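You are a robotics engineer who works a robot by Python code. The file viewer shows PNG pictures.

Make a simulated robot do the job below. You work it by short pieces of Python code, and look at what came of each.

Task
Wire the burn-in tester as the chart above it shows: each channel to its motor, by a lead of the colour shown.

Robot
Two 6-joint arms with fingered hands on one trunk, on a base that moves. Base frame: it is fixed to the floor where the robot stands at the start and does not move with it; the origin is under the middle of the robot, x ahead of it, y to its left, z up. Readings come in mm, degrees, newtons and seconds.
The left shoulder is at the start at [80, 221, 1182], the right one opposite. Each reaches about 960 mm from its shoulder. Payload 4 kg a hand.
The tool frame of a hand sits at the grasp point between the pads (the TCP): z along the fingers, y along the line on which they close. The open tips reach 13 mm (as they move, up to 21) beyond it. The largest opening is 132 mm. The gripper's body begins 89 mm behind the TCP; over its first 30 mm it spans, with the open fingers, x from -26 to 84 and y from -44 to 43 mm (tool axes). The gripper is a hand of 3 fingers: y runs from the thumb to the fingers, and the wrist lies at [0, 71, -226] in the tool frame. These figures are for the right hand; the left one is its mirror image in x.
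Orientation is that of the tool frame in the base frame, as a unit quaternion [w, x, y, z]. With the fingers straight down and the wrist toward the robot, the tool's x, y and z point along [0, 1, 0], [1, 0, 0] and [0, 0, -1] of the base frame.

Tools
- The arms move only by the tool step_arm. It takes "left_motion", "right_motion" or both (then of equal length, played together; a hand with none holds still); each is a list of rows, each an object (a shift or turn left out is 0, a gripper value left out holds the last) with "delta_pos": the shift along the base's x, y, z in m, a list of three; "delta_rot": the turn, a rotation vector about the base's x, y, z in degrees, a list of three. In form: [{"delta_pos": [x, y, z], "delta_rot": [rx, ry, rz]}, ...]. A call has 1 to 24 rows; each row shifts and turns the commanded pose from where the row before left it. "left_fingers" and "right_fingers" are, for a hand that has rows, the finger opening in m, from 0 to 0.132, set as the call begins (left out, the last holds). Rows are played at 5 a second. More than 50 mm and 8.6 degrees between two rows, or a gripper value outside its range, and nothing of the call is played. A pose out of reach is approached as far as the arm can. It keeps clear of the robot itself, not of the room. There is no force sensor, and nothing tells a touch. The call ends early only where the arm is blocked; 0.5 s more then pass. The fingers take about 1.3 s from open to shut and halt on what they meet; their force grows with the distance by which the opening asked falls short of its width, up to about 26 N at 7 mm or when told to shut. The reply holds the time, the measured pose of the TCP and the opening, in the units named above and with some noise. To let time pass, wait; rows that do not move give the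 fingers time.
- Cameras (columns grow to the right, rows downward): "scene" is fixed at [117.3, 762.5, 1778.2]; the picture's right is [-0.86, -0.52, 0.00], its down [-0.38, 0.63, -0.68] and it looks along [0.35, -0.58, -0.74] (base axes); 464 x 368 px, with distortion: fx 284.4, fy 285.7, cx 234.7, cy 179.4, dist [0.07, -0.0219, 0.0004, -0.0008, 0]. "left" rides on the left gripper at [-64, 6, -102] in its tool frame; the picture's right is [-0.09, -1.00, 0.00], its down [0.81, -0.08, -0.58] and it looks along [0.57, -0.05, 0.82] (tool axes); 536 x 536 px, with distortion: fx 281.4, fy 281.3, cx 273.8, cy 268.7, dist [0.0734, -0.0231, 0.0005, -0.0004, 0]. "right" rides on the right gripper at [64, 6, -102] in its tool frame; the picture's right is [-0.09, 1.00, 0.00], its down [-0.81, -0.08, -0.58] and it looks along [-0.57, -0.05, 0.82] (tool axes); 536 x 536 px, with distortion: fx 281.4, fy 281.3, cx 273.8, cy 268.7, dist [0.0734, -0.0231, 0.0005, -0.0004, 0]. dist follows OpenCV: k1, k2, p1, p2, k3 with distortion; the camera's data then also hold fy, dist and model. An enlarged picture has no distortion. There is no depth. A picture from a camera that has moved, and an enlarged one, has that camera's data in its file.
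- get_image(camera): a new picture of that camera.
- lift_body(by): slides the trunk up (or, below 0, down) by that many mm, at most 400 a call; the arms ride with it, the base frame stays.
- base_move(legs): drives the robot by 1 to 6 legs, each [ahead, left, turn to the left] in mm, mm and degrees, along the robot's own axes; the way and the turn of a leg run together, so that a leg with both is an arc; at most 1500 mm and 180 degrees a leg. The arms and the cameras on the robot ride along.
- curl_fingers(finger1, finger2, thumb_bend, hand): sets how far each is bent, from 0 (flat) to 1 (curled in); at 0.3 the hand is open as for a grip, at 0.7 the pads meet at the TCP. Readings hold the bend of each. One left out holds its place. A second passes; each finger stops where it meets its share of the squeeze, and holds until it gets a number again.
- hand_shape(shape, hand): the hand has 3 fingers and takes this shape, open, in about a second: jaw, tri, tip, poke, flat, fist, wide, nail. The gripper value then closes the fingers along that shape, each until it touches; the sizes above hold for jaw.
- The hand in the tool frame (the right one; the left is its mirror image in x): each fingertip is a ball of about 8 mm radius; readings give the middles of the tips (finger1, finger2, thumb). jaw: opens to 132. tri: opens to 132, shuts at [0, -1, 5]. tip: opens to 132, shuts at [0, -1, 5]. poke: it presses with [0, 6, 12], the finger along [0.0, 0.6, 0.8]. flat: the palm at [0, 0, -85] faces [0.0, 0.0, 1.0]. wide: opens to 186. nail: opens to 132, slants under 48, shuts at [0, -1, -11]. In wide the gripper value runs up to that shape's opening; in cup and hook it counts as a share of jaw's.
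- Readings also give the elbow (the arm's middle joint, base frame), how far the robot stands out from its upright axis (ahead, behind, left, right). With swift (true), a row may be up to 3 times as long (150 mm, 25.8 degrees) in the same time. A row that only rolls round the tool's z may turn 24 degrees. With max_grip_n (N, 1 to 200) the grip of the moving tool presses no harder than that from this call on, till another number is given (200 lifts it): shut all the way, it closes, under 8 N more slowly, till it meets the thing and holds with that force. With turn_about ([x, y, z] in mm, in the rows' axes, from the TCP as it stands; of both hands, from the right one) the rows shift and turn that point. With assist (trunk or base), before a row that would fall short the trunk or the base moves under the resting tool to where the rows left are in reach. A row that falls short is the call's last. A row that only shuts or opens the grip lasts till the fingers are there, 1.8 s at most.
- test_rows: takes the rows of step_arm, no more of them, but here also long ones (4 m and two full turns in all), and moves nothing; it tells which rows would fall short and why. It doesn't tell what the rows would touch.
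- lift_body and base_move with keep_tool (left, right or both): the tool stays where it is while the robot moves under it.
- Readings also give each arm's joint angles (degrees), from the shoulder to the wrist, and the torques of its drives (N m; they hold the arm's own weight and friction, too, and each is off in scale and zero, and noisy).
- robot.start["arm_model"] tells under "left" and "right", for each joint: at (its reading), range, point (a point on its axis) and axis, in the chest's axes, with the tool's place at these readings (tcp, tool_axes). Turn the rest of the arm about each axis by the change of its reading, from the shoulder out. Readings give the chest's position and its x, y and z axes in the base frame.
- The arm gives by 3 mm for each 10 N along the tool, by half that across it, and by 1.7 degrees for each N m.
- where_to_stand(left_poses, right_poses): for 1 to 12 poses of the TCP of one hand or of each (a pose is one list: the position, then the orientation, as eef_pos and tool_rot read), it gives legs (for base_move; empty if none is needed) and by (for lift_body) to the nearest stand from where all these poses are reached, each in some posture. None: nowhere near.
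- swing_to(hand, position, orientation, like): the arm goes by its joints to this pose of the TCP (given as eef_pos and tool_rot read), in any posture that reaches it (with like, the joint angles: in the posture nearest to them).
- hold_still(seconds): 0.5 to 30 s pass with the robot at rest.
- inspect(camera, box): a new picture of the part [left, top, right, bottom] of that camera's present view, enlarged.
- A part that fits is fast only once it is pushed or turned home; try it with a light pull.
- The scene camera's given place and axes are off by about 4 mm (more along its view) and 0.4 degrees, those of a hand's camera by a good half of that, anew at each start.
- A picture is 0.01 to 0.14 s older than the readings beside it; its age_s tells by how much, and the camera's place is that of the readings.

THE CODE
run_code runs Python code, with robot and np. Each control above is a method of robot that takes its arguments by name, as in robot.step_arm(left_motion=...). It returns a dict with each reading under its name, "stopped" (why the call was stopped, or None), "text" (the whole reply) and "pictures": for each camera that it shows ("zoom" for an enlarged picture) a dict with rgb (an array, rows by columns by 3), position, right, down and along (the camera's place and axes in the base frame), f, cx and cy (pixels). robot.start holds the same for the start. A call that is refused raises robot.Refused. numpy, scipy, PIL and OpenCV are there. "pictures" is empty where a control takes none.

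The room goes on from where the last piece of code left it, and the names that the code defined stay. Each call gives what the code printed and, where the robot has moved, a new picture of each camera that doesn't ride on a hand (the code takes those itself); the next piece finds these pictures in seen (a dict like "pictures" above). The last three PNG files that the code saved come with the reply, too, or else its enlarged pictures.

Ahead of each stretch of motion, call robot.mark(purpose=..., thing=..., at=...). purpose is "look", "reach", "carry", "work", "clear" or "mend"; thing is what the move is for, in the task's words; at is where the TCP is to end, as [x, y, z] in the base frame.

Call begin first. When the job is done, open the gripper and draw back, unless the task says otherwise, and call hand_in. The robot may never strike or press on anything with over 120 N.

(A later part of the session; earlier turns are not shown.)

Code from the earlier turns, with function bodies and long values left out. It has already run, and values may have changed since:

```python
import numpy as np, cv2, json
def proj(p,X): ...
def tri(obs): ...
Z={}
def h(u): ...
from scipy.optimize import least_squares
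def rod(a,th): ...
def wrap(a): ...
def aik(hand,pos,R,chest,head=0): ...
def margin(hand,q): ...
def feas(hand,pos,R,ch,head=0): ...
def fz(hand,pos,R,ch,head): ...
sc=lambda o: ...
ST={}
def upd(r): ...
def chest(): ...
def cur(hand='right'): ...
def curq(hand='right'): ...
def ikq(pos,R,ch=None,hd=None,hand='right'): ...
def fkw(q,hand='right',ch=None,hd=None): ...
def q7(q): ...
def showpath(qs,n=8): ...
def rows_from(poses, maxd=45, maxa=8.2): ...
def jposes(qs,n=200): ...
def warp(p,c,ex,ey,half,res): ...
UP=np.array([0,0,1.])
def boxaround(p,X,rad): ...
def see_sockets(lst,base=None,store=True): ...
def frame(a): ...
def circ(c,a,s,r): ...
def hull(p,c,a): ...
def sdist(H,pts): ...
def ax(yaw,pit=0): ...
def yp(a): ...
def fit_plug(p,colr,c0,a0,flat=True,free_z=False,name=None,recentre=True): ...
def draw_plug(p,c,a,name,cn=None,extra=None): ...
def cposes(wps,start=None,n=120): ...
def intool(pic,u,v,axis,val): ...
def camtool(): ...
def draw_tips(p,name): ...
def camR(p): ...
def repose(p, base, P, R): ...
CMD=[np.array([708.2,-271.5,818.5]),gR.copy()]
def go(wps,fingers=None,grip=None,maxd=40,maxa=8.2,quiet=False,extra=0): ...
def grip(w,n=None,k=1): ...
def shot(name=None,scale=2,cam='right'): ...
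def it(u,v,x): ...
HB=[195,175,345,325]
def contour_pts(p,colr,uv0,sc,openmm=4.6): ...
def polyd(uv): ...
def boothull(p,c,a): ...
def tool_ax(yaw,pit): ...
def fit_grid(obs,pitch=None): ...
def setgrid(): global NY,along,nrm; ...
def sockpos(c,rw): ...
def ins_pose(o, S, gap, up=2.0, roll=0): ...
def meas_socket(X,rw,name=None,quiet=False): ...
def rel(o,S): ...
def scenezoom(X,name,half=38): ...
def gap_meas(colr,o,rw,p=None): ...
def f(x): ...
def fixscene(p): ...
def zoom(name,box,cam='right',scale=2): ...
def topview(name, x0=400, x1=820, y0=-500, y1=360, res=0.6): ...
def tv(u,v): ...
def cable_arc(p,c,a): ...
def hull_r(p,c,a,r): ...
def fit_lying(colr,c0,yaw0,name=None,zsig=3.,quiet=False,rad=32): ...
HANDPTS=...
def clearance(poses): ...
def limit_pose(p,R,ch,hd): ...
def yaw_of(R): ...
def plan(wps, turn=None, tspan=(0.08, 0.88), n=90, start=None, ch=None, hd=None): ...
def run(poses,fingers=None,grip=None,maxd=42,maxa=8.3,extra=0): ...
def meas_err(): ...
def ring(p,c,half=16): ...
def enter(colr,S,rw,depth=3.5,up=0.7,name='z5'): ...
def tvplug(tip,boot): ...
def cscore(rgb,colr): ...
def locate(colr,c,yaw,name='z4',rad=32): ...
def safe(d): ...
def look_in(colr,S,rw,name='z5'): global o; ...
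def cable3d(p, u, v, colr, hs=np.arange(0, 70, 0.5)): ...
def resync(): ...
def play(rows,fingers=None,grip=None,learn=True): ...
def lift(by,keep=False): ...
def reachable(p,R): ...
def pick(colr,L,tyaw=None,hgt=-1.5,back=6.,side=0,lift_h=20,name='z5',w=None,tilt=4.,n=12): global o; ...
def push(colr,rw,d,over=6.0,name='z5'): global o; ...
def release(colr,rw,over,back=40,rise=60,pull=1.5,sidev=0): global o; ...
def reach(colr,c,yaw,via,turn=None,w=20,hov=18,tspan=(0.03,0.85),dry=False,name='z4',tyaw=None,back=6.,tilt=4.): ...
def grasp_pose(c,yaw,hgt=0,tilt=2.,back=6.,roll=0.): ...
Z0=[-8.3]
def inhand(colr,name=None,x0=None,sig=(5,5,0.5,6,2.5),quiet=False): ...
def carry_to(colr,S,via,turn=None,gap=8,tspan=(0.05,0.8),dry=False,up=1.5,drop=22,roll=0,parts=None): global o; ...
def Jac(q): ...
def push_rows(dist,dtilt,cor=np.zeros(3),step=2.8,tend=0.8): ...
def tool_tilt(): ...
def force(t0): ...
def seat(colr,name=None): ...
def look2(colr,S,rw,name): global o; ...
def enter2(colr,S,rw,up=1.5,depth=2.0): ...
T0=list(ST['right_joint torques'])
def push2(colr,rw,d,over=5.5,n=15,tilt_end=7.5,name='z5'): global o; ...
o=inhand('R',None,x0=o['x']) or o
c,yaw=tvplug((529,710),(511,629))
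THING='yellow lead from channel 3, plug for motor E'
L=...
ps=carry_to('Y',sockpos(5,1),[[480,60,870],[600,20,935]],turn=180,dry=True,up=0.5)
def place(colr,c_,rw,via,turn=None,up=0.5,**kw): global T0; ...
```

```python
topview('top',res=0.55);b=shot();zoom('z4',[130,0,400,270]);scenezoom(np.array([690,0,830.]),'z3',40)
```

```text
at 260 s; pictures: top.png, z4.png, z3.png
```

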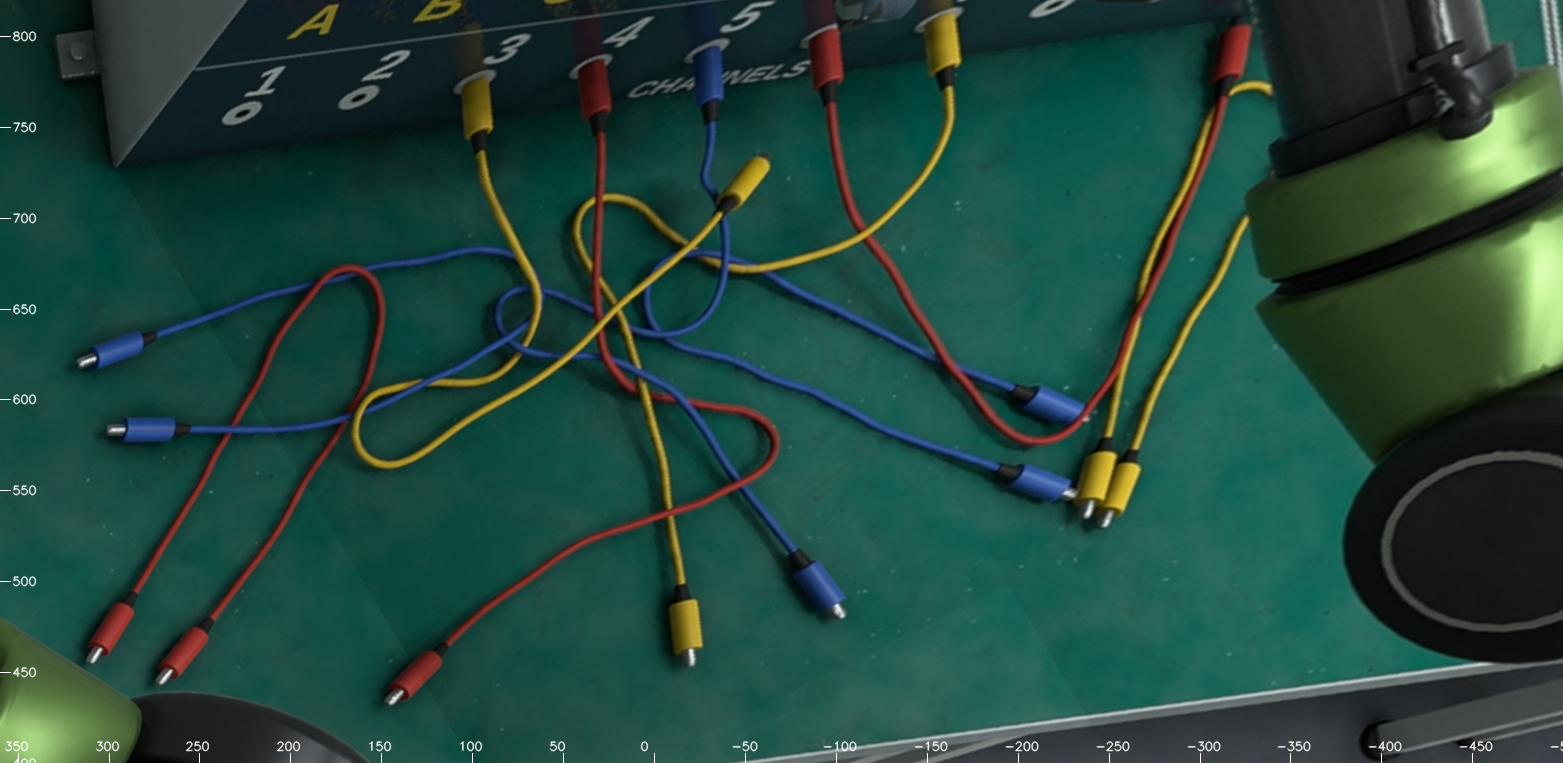

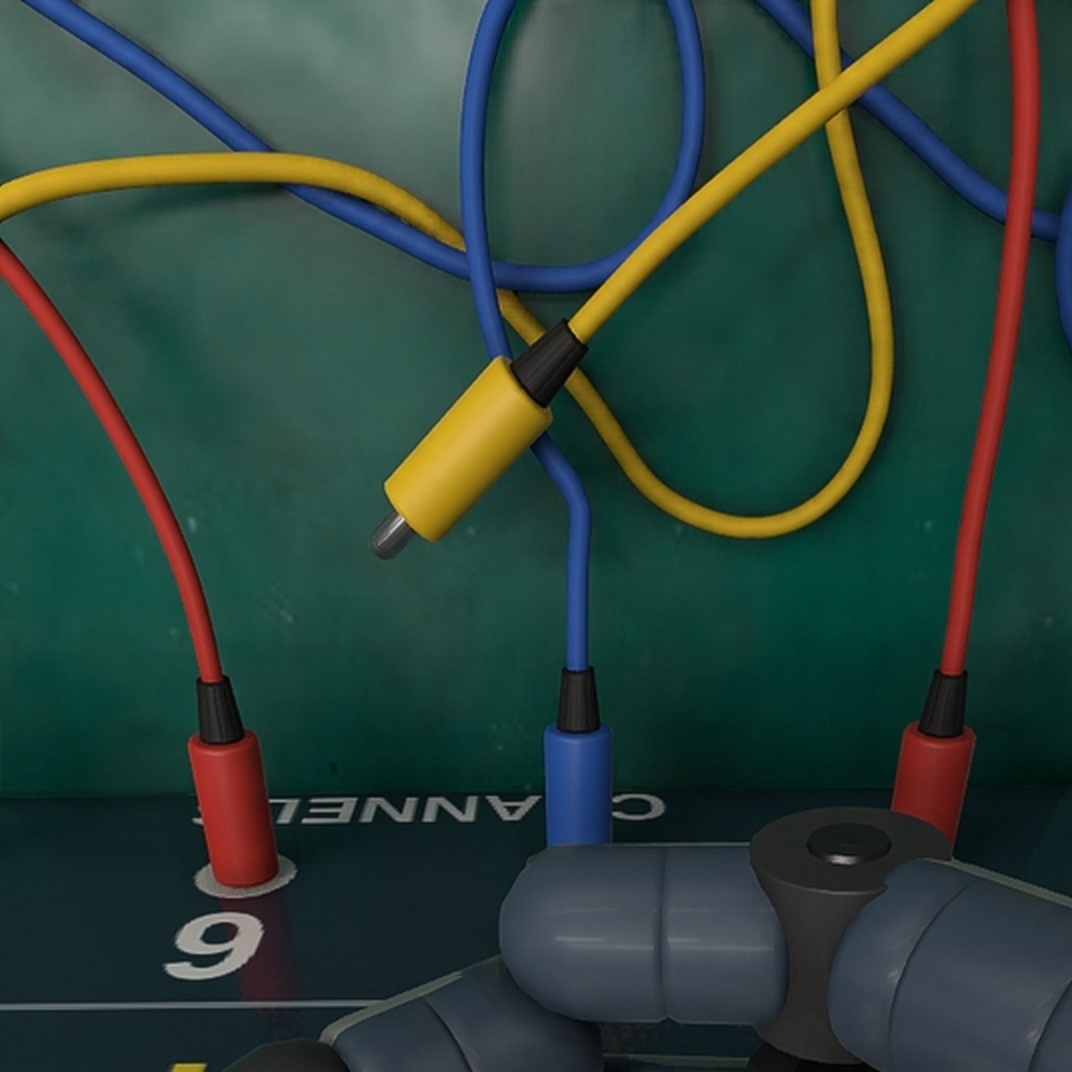

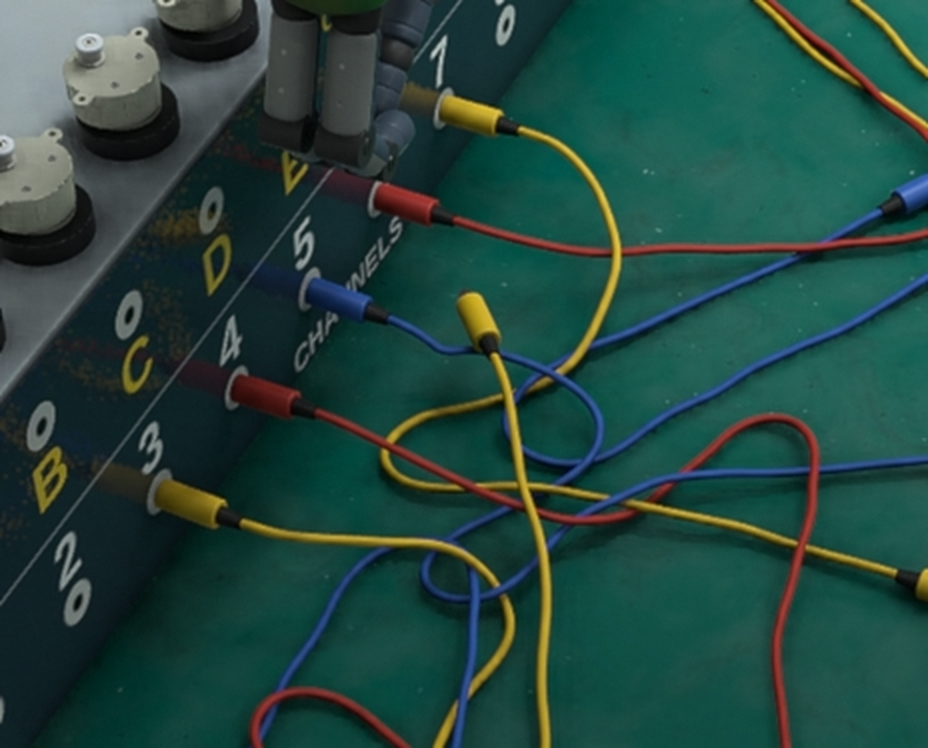

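```python
pa,pb=Z['z4'],Z['z3']
Xb,e=tri([(pa,h(577),h(331)),(pb,h(494),h(353))]);print('boot end',Xb,e)
Xc,e=tri([(pa,h(468),h(449)),(pb,h(478),h(317))]);print('centre',Xc,e)
f1=fit_plug(pa,'Y',Xc,ax(-40,10),flat=False,name='z4',recentre=True);print(f1['c'],yp(f1['a']),f1['inl'])
# joint fit in both pictures
def fit2(ps,colr,c0,a0):
    y0,t0=yp(a0);cs_=[];scs=[]
    for p in ps:
        sc=np.linalg.norm(c0-p['position'])/p['f'];cs_.append(contour_pts(p,colr,proj(p,c0)[0],sc));scs.append(sc)
    def f(x):
        c=c0+x[:3];a=ax(y0+x[3],t0+x[4]);out=[]
        for p,cn,sc in zip(ps,cs_,scs):
            d1=(sdist(hull_r(p,c,a,6.1),cn)+0.7)*sc;d2=(sdist(boothull(p,c,a),cn)-0.5)*sc;out.append(np.where(np.abs(d1)<np.abs(d2),d1,d2))
        return np.concatenate(out)
    x=np.zeros(5)
    for cs in (1.5,0.6,0.3):
        x=least_squares(lambda y:np.r_[(lambda d:np.sign(d)*cs*np.sqrt(np.arctan((d/cs)**2)))(f(y-100)),(y-100)*0.02],x+100,diff_step=1e-4).x-100
    return c0+x[:3],ax(y0+x[3],t0+x[4]),(np.abs(f(x))<0.4).mean()
c,a,inl=fit2([pa,pb],'Y',Xc,f1['a']);print(c,yp(a),inl)
draw_plug(pa,c,a,'z2');draw_plug(pb,c,a,'z5')
for uv in [(577,620),(577,500),(550,455),(490,330),(472,150)]: print(uv,cable3d(pa,*uv,'B'))
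print(meas_err())
```

```text
boot end [679.09  -6.52 841.26] [1.5852889912326371, 1.5852889912323507]
centre [695.99 -20.69 841.18] [1.8155201234108858, 1.8155201234109697]
[696.11 -22.35 832.55] (np.float64(-39.923863780672804), np.float64(-8.421074735369118)) 0.8383838383838383
[696.99 -22.87 828.7 ] (np.float64(-40.11992405333022), np.float64(-0.9010068337254324)) 0.7686567164179104
(577, 620) [[717.7, -2.4, 838.2]]
(577, 500) [[700.6, -4.5, 834.0]]
(550, 455) [[695.0, -9.4, 832.5]]
(490, 330) [[681.8, -21.6, 802.5], [680.2, -20.3, 826.0]]
(472, 150) [[658.9, -25.0, 819.8], [659.3, -24.0, 833.8]]
[ 2.91 -0.45  2.3 ]
at 260 s; pictures: z4.png, z2.png, z5.png
```

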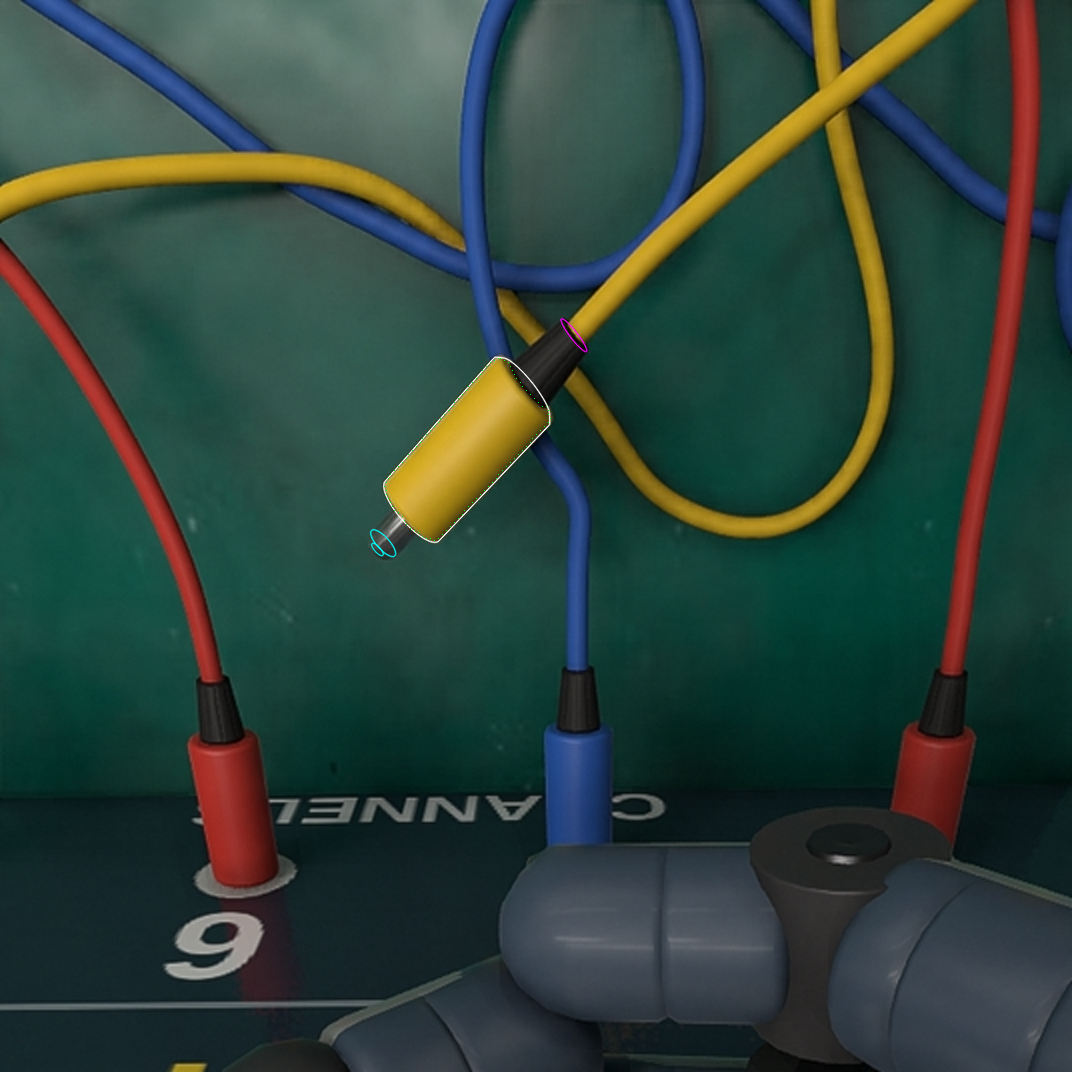

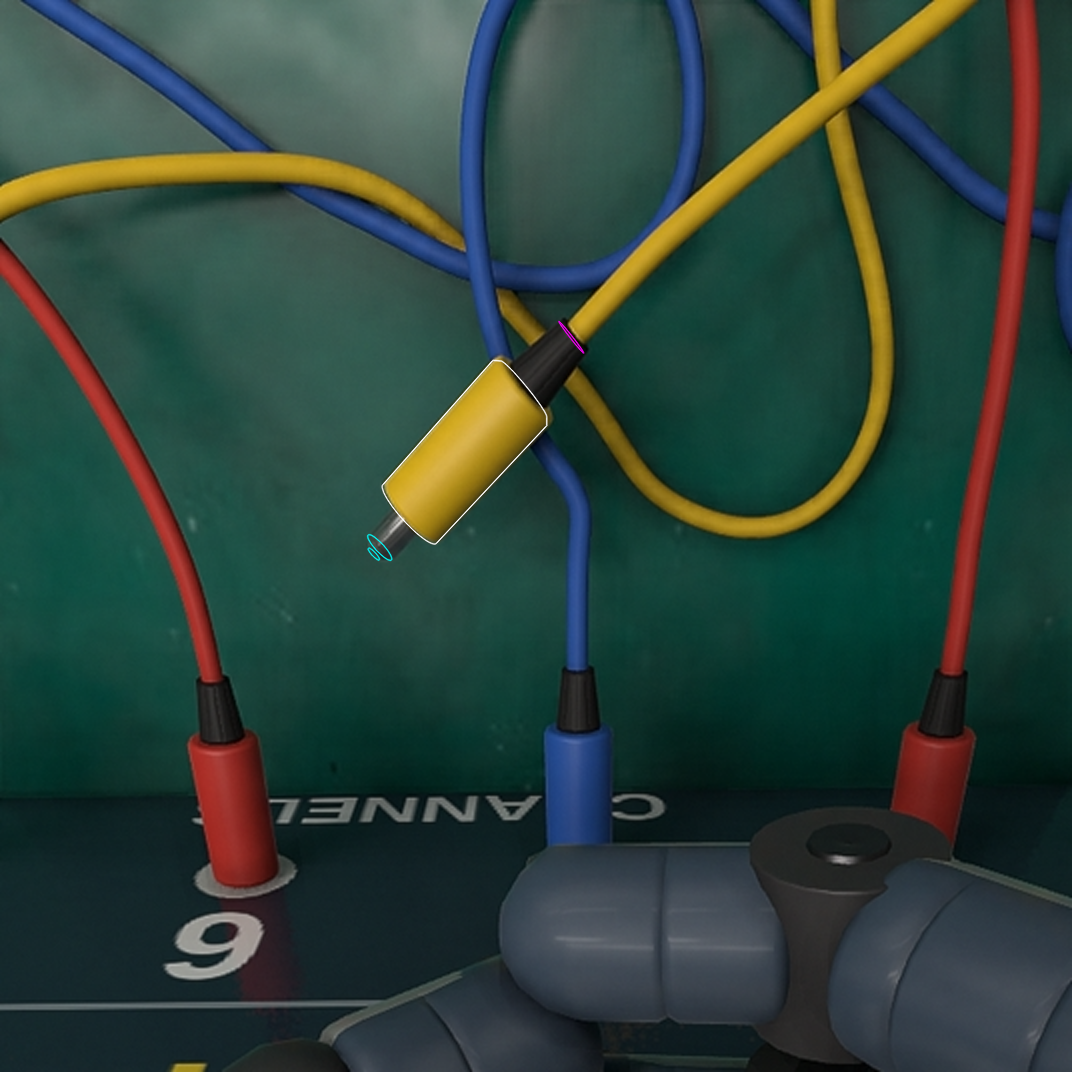

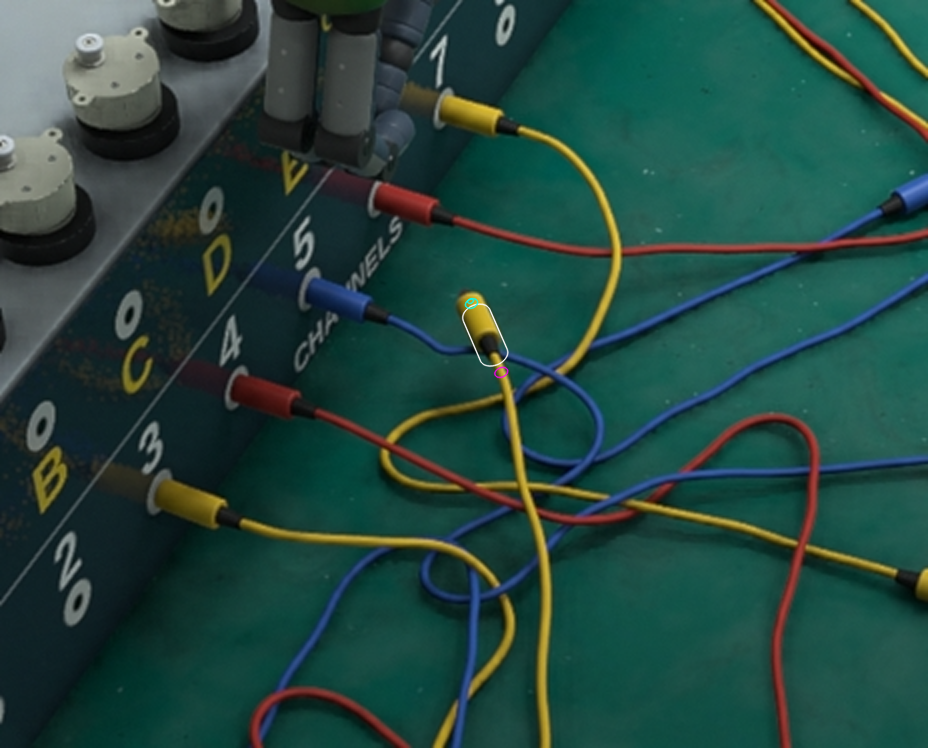

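```python
def air_pose(c,a,roll,ct=(-7.5,-1.,-11.),pitch=6.,iyaw=-3.):
    at=tool_ax(iyaw,pitch);y=np.array([0,1.,0]);y=y-at*(y@at);y/=np.linalg.norm(y)
    Y=np.cross(UP,a);Y/=np.linalg.norm(Y);Y=rod(a,np.radians(roll))@Y
    R=np.stack([a,Y,np.cross(a,Y)],1)@np.stack([at,y,np.cross(at,y)],1).T
    return c-R@np.array(ct),R
c=np.array([696.,-21.5,837.]);a=ax(-40,-6)
for rl in (0,10,20,30):
    gp,gR=air_pose(c,a,rl);print(rl,gp,ikq(gp,gR),clearance([(gp,gR)]),ikq(gp-22*gR[:,2],gR))
print(HANDPTS)
```

```text
0 [690.65 -16.14 826.  ] [  -4.67   21.97   59.86  -19.56 -116.89  -31.17] (np.float64(11.71074139126234), np.float64(828.9000606400231)) [  -4.66   21.03   65.03  -20.36 -120.87  -32.82]
10 [691.98 -14.61 826.3 ] [  -2.64   15.35   71.07  -15.37 -112.31  -31.21] (np.float64(16.89164250080889), np.float64(825.8682805341713)) [  -2.43   14.25   76.25  -15.96 -116.18  -32.63]
20 [693.28 -13.16 826.93] [  -0.32    9.51   79.33  -10.75 -105.78  -31.18] (np.float64(23.563764782660634), np.float64(823.192757978642)) [   0.15    8.12   84.56  -11.12 -109.47  -32.43]
30 [694.52 -11.84 827.9 ] [  2.28   4.2   85.17  -5.82 -97.6  -31.64] (np.float64(31.524379177540354), np.float64(820.8735806197325)) [   3.08    2.45   90.41   -5.99 -100.99  -32.81]
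[[  12.   19.   -3.]
 [ -12.   19.   -3.]
 [   0.  -19.   -3.]
 [  22.   45.  -12.]
 [ -22.   45.  -12.]
 [   0.  -45.  -18.]
 [  25.   68.  -50.]
 [ -25.   68.  -50.]
 [  12.  -72.  -50.]
 [ -12.  -72.  -50.]
 [  84.  -10.  -92.]
 [  84.   22.  -92.]
 [ -36.    0. -115.]
 [ -28.   45.  -90.]
 [ -28.  -45.  -90.]
 [ -50.   71. -226.]
 [  50.   71. -226.]
 [   0.  125. -226.]
 [ -30.    0.   -6.]]
at 260 s; pictures: none, as the robot has not moved
```

```python
gp,gR=air_pose(c,a,22);hp=gp-22*gR[:,2]
ps=plan([[702,-14,900],(hp,gR)],tspan=(0.1,0.9));assert ps is not None
robot.mark(purpose='mend',thing=THING,at=gp.tolist())
run(ps,fingers=22,grip=200,maxd=25,extra=1)
b=shot('r2');pc=zoom('z3',boxaround(b,c,32));print(meas_err())
f2=fit_plug(pc,'Y',c,a,flat=False,name='z4');print(f2['c'],yp(f2['a']),f2['inl'])
Xc,e=tri([(pa,*proj(pa,f1['c'])[0]),(pc,*proj(pc,f2['c'])[0])]);print(Xc,e)
```

```text
plan: turn -52, margin 5 jump 1, most lean 22, end off 0.0, clearance 7, lowest 843 [   1.    7.   86.  -10. -108.  -32.]
t 261.8 rows 8 cmd [688.06 -19.14 847.47] meas-cmd [ 1.84 -1.66  2.13] [-0.59 -0.24  0.09] w 22.1 [   1.    7.   87.  -11. -108.  -33.]
[ 3.07 -1.61  2.14]
[696.77 -21.45 830.48] (np.float64(-39.852560874527676), np.float64(-6.309759117407823)) 0.8215767634854771
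[696.4  -21.91 830.91] [0.5640981709733753, 0.564098170973422]
at 262 s; pictures: scene, r2.png, z3.png, z4.png
```

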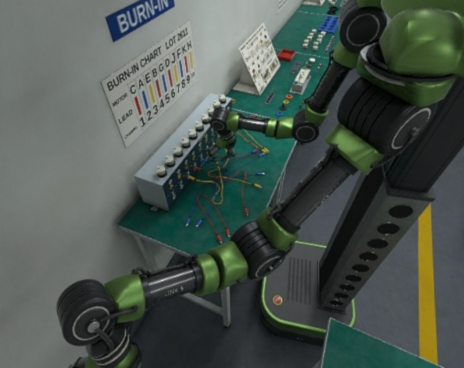

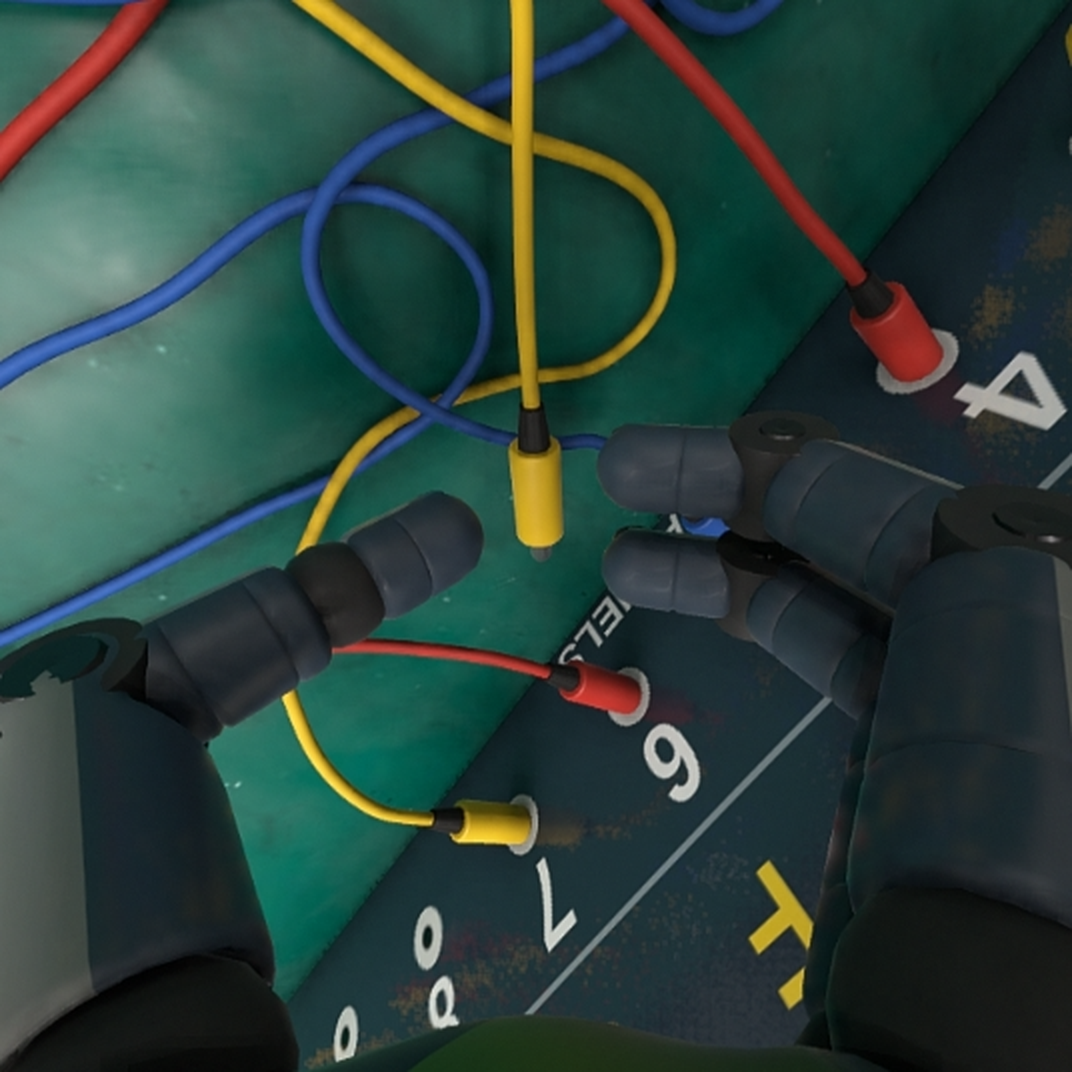

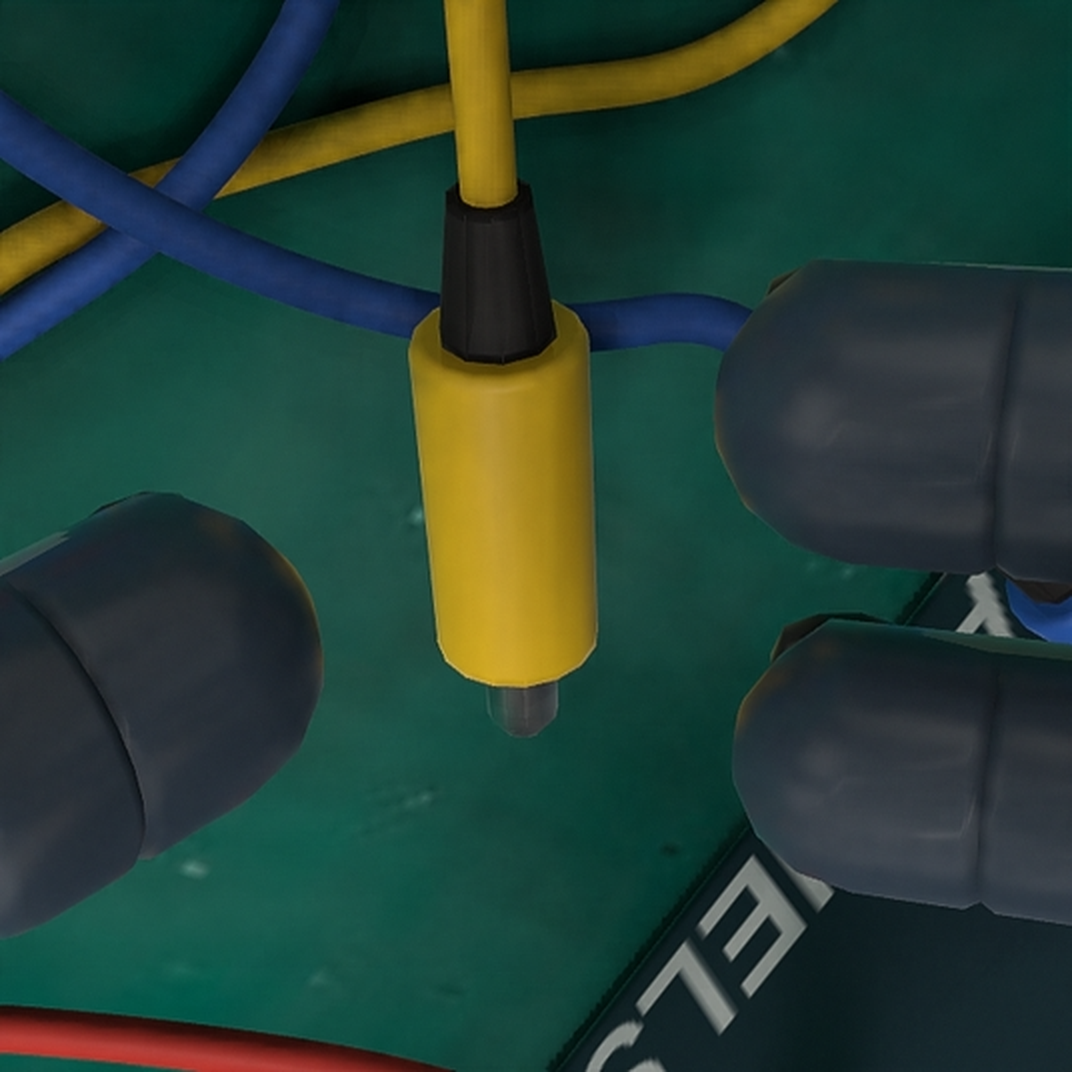

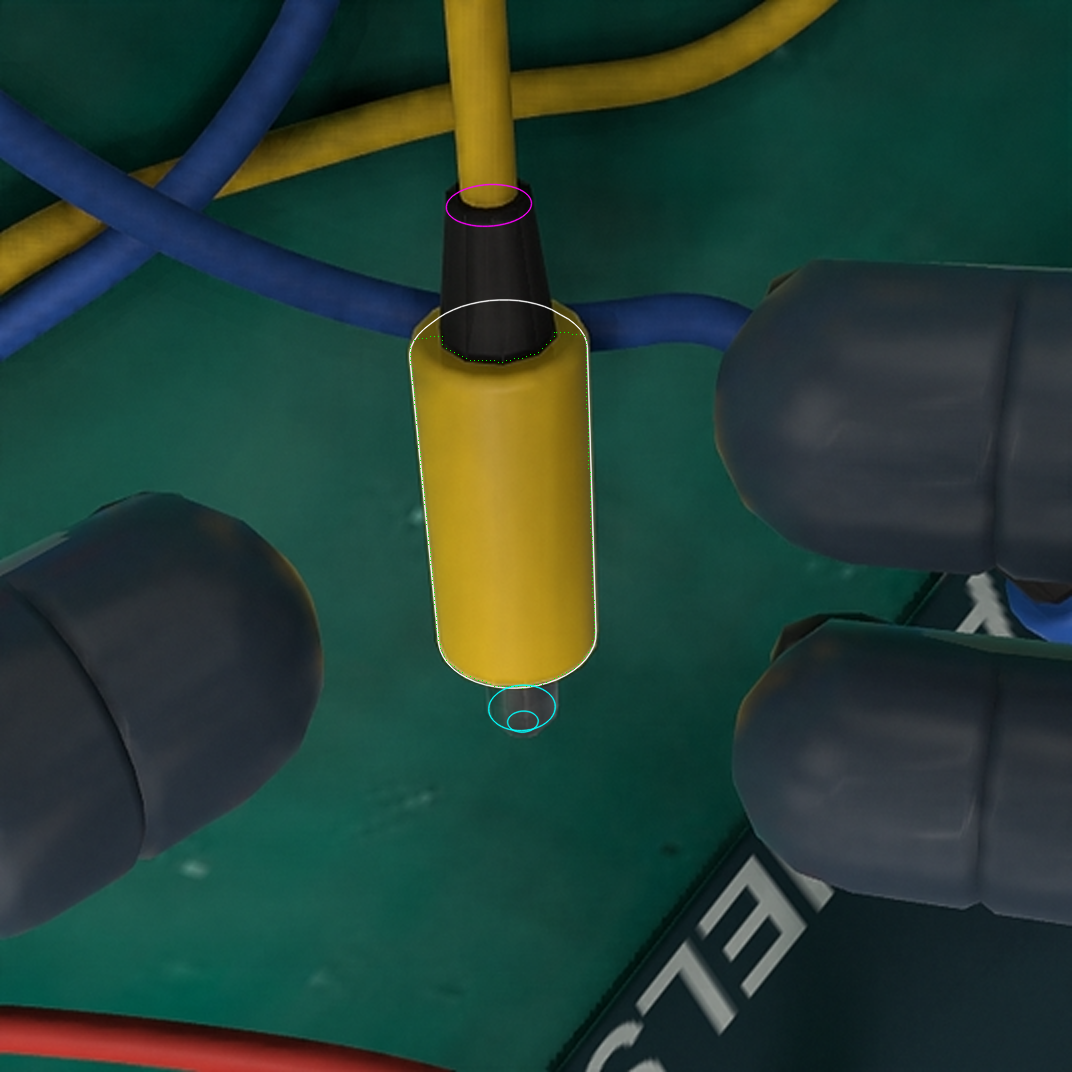

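```python
c=np.array([696.6,-21.6,830.7]);a=ax(-40,-5.5)
gp,gR=air_pose(c,a,23,ct=(-7.3,-0.7,-11.))
go([(gp-12*gR[:,2],gR),(gp,gR)],fingers=19,maxd=8,extra=1)
pc=zoom('z3',HB);f2=fit_plug(pc,'Y',c,a,flat=False,name='z4');print(f2['c'],yp(f2['a']),f2['inl'],'in tool',CMD[1].T@(f2['c']-CMD[0]),CMD[1].T@f2['a']);shot('r2')
```

```text
t 263.0 cmd [694.31 -13.25 820.71] meas-cmd [ 0.79 -0.75  0.89] [-0.58  0.    0.2 ] w 18.6
[697.49 -22.98 829.79] (np.float64(-39.67794054763138), np.float64(-6.967981909710687)) 0.8029197080291971 in tool [ -8.85  -1.52 -10.33] [-0.99 -0.06  0.13]
at 263 s; pictures: scene, z3.png, z4.png, r2.png
```

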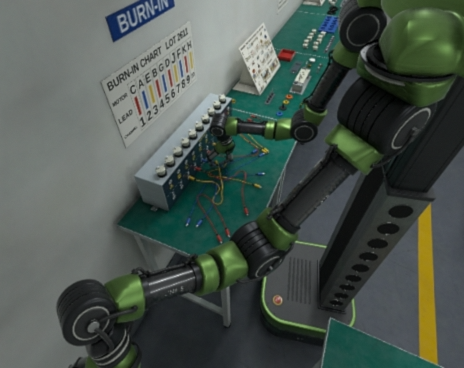

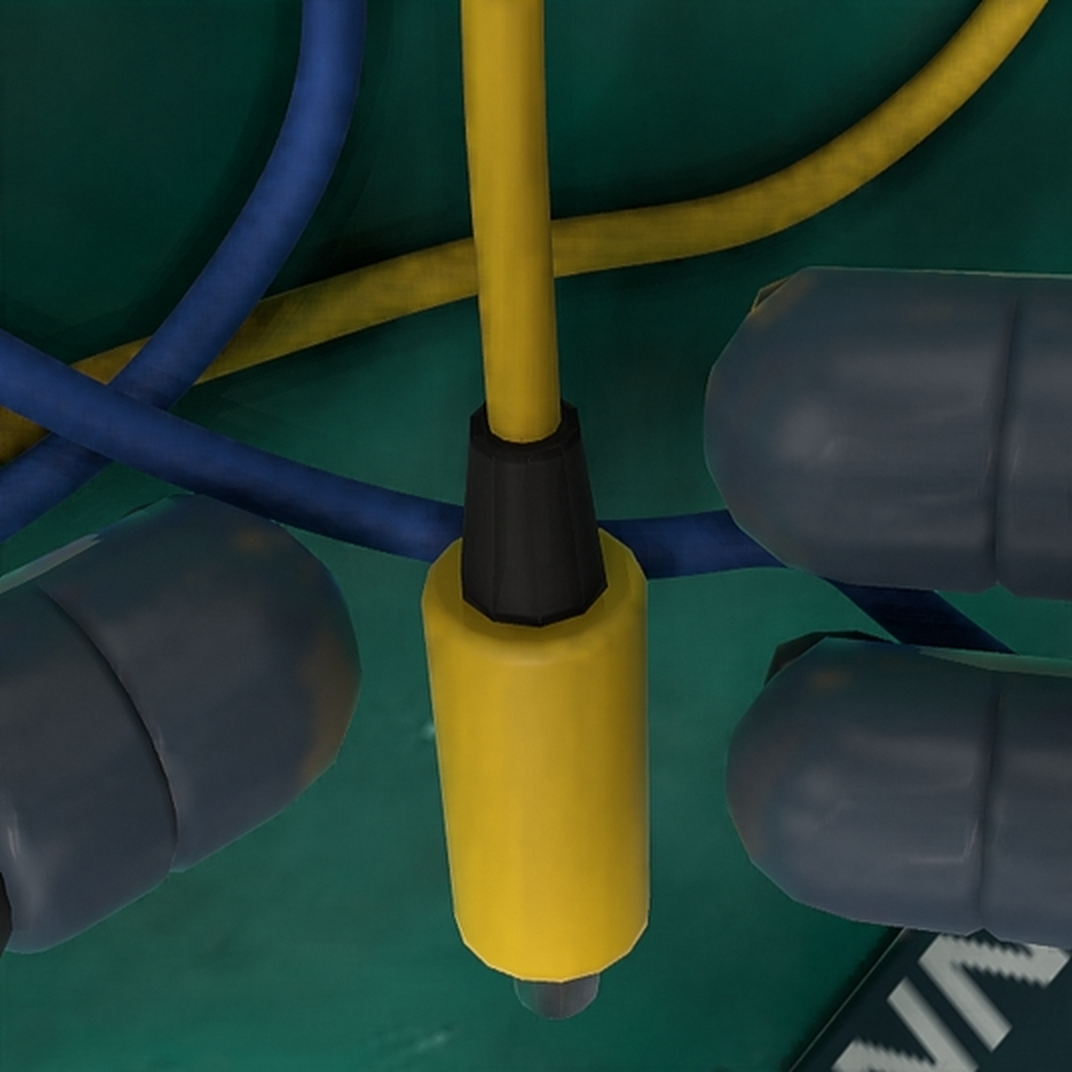

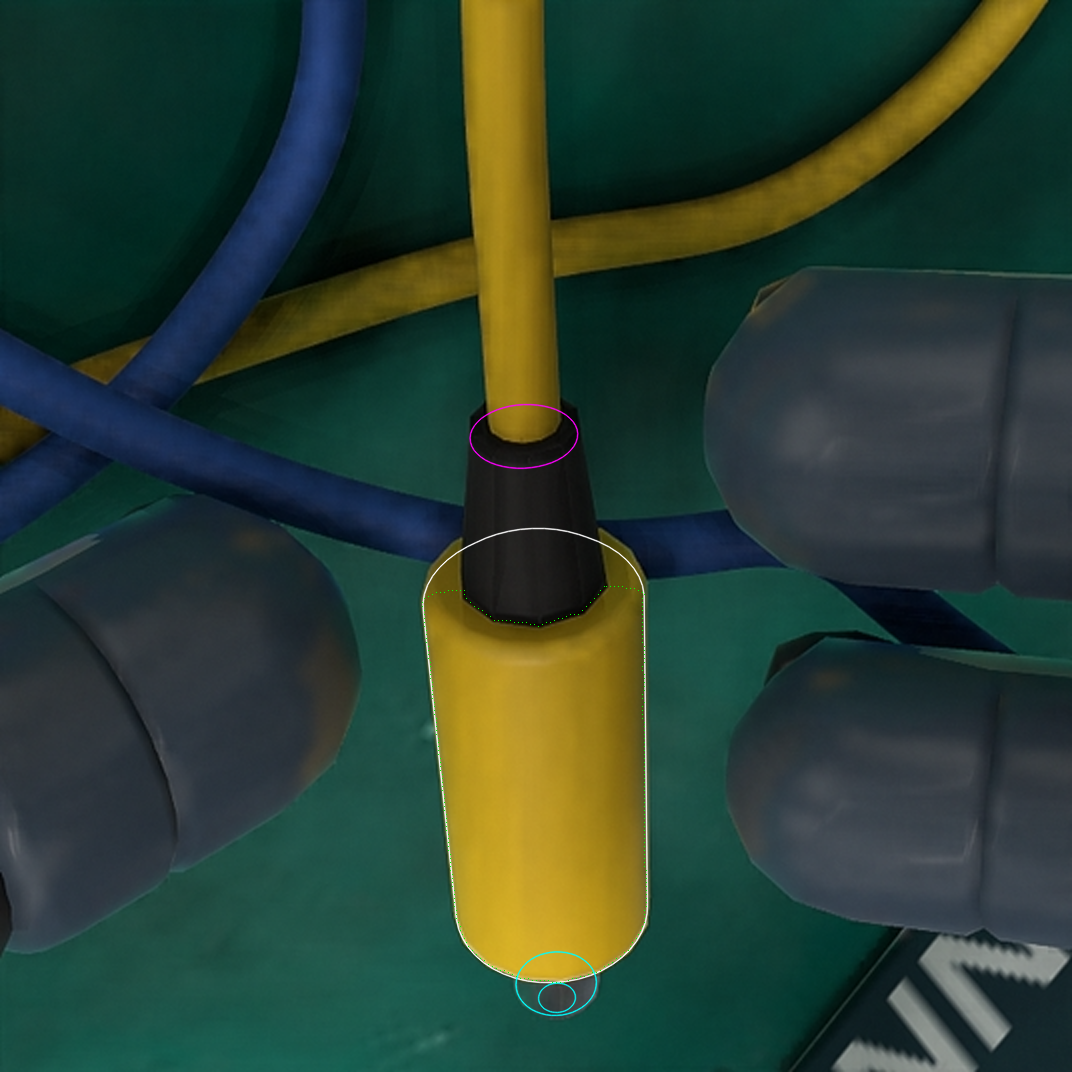

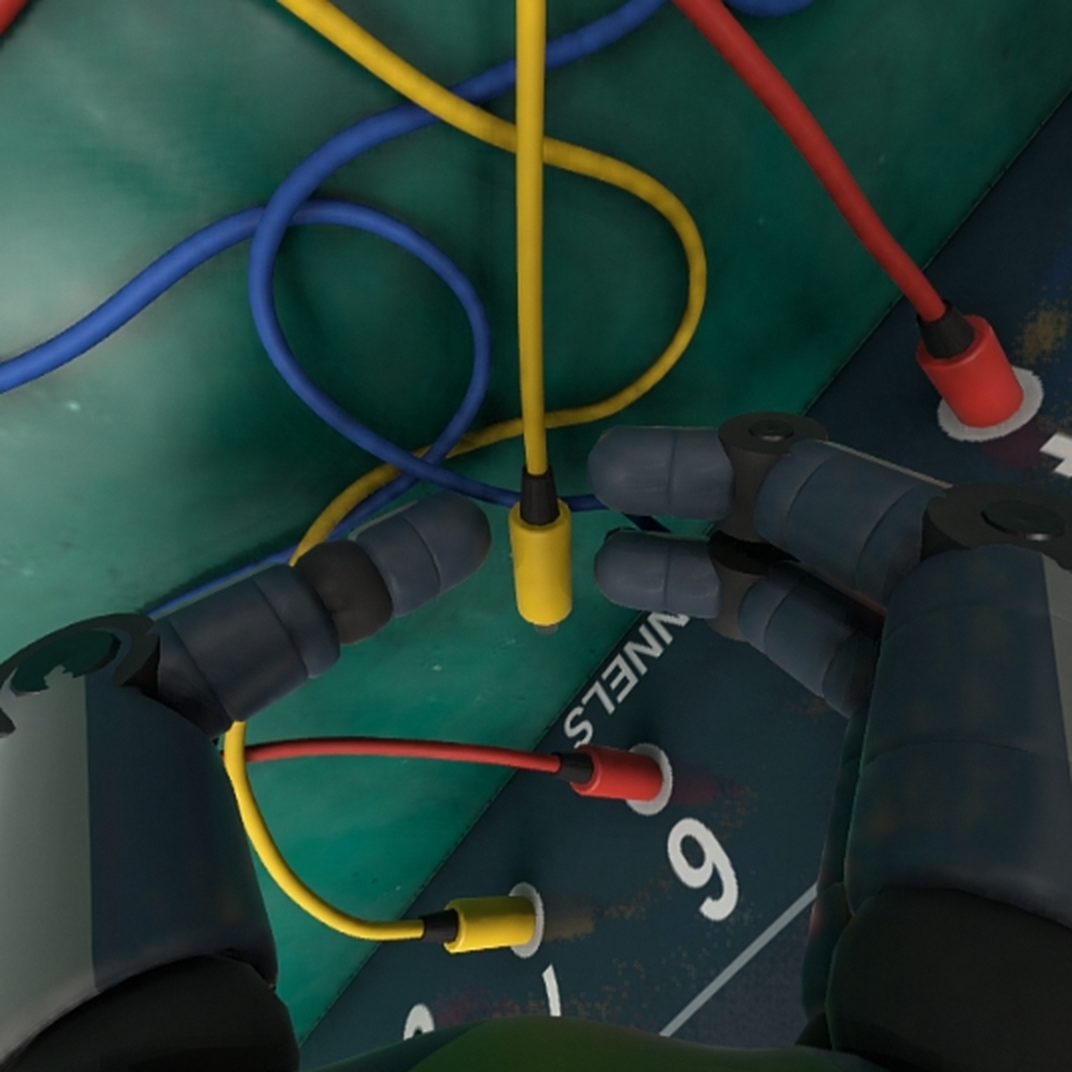

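```python
go([(CMD[0]-1.6*CMD[1][:,0]+0.3*CMD[1][:,2],CMD[1])],maxd=3,quiet=True)
grip(0,12);seat('Y')
robot.mark(purpose='carry',thing=THING,at=ins_pose(o,sockpos(5,1),7)[0].tolist())
go([(CMD[0]+UP*20,CMD[1])],maxd=10);seat('Y')
Z0[0]=-10.6;o=inhand('Y','z5',x0=[-7.3,-1,-10.6,-4,7.])
ps=carry_to('Y',sockpos(5,1),[[690,-8,900]],turn=45,dry=True,up=0.5,drop=0)
```

```text
t 264.6 w 4.7 [[12.3, 11.3, -9.9], [-12.1, 11.7, -11.5], [0.3, -11.8, -12.0]] meas-cmd [ 1.08 -0.62  1.43]
seat: thumb 478.2 finger 635.4 gap 157.2 | front 961.6 junction 603.1 length 358.5 w 4.7
t 265.5 cmd [695.62 -14.18 840.47] meas-cmd [ 0.98 -1.22  1.33] [-0.59 -0.09  0.04] w 4.8
seat: thumb 485.4 finger 636.9 gap 151.5 | front 960.4 junction 604.2 length 356.2 w 4.8
in hand [ -7.04  -0.24 -10.6   -4.96   8.25] tip [-28.73  -2.13  -7.44] inl 1.00 n 124
in hand [ -7.    -0.23 -10.63  -4.92   8.32] tip [-28.69  -2.1   -7.45] inl 1.00 n 124
plan: turn 52, margin 5 jump 1, most lean 23, end off 0.0, clearance 16, lowest 836 [ -10.   13.   88.  -42. -104.  -79.]
at 266 s; pictures: scene, z5.png
```

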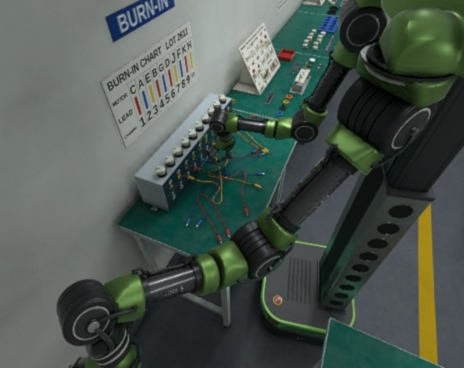

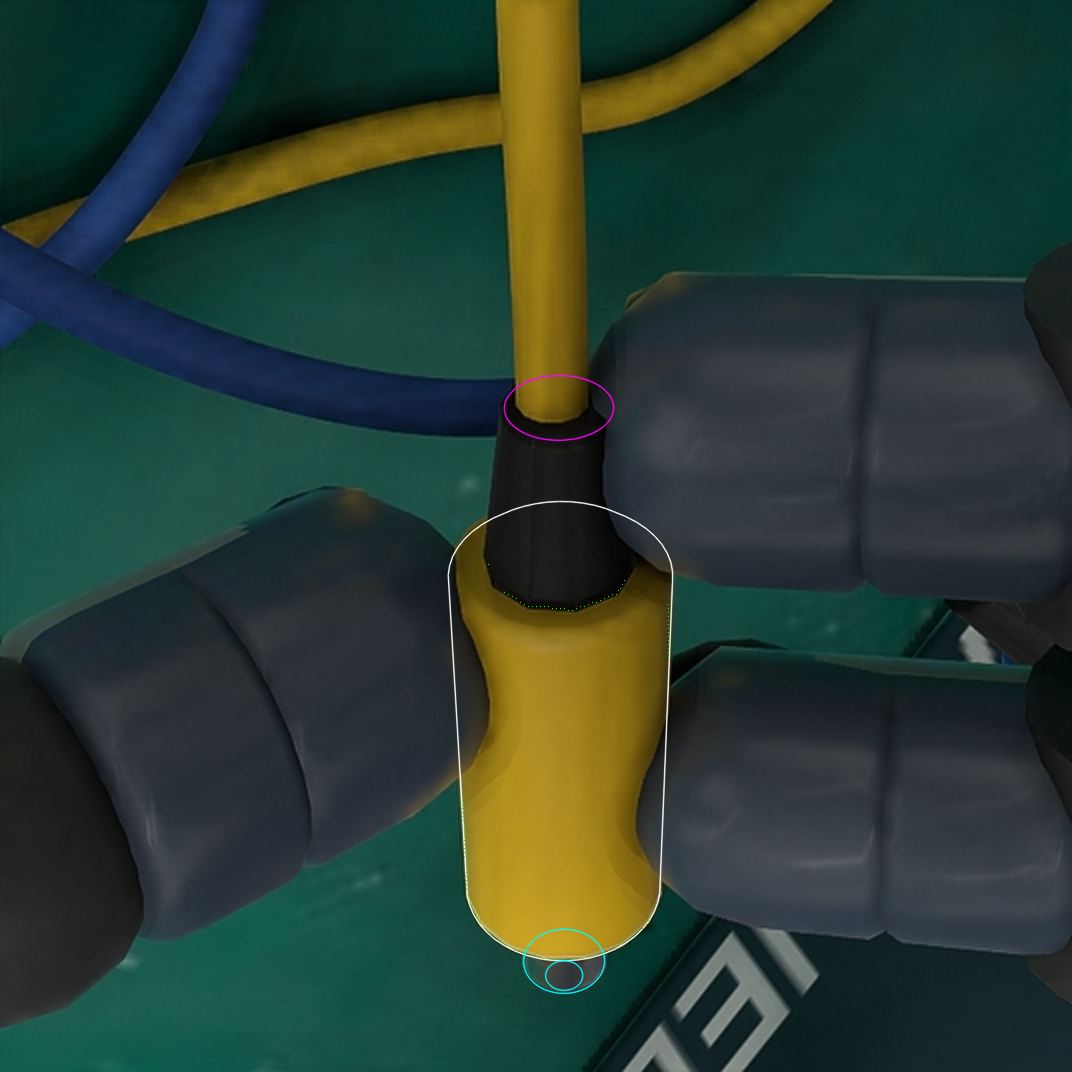

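```python
d=place('Y',5,1,[[690,-8,900]],turn=45,up=0.5,drop=0);seat('Y')
```

```text
in hand [ -6.98  -0.24 -10.64  -4.88   8.31] tip [-28.67  -2.09  -7.47] inl 1.00 n 124
plan: turn 52, margin 5 jump 1, most lean 23, end off 0.0, clearance 15, lowest 836 [ -10.   13.   88.  -42. -104.  -79.]
t 269.0 rows 11 [732.07  -2.83 924.62] err [1.15 1.11 3.14] w 4.7 [  -9.   14.   88.  -42. -103.  -79.] [0.87, 14.07, -0.57, 7.6, -0.53, 0.03, -0.24]
in hand [ -6.81  -0.16 -10.6   -5.13   8.95] tip [-28.46  -2.1   -7.17] inl 0.88 n 106
socket moved fwd -2.32 along -0.53 up -3.14  r 9.405 n 446  on plane: along -0.54 up -4.91
tip rel socket: fwd -4.84 along 0.56 up 2.82 axis yaw/pitch 7.4 -0.1
seat: thumb 487.6 finger 635.9 gap 148.4 | front 954.2 junction 602.6 length 351.7 w 4.7
in hand [ -6.75  -0.19 -10.65  -5.3    9.02] tip [-28.39  -2.2   -7.2 ] inl 0.86 n 107
socket moved fwd 0.57 along -0.52 up 1.18  r 9.161 n 455  on plane: along -0.51 up 1.60
tip rel socket: fwd -2.56 along 0.62 up -1.58 axis yaw/pitch 7.4 0.4
force fwd 2.5 along -5.0 up -1.9, moment about left 0.07
in hand [ -6.64  -0.12 -10.63  -5.24   9.1 ] tip [-28.27  -2.1   -7.15] inl 0.91 n 112
socket moved fwd 1.12 along 0.00 up -0.03  r 9.112 n 383  on plane: along 0.01 up 0.82
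tip rel socket: fwd 1.88 along -0.10 up -0.89 axis yaw/pitch 7.7 0.4
tilt 9.52460612802976
seat: thumb 488.2 finger 636.4 gap 148.2 | front 952.4 junction 600.1 length 352.3 w 4.7
at 271 s; pictures: scene, z2.png, z4.png, z3.png
```

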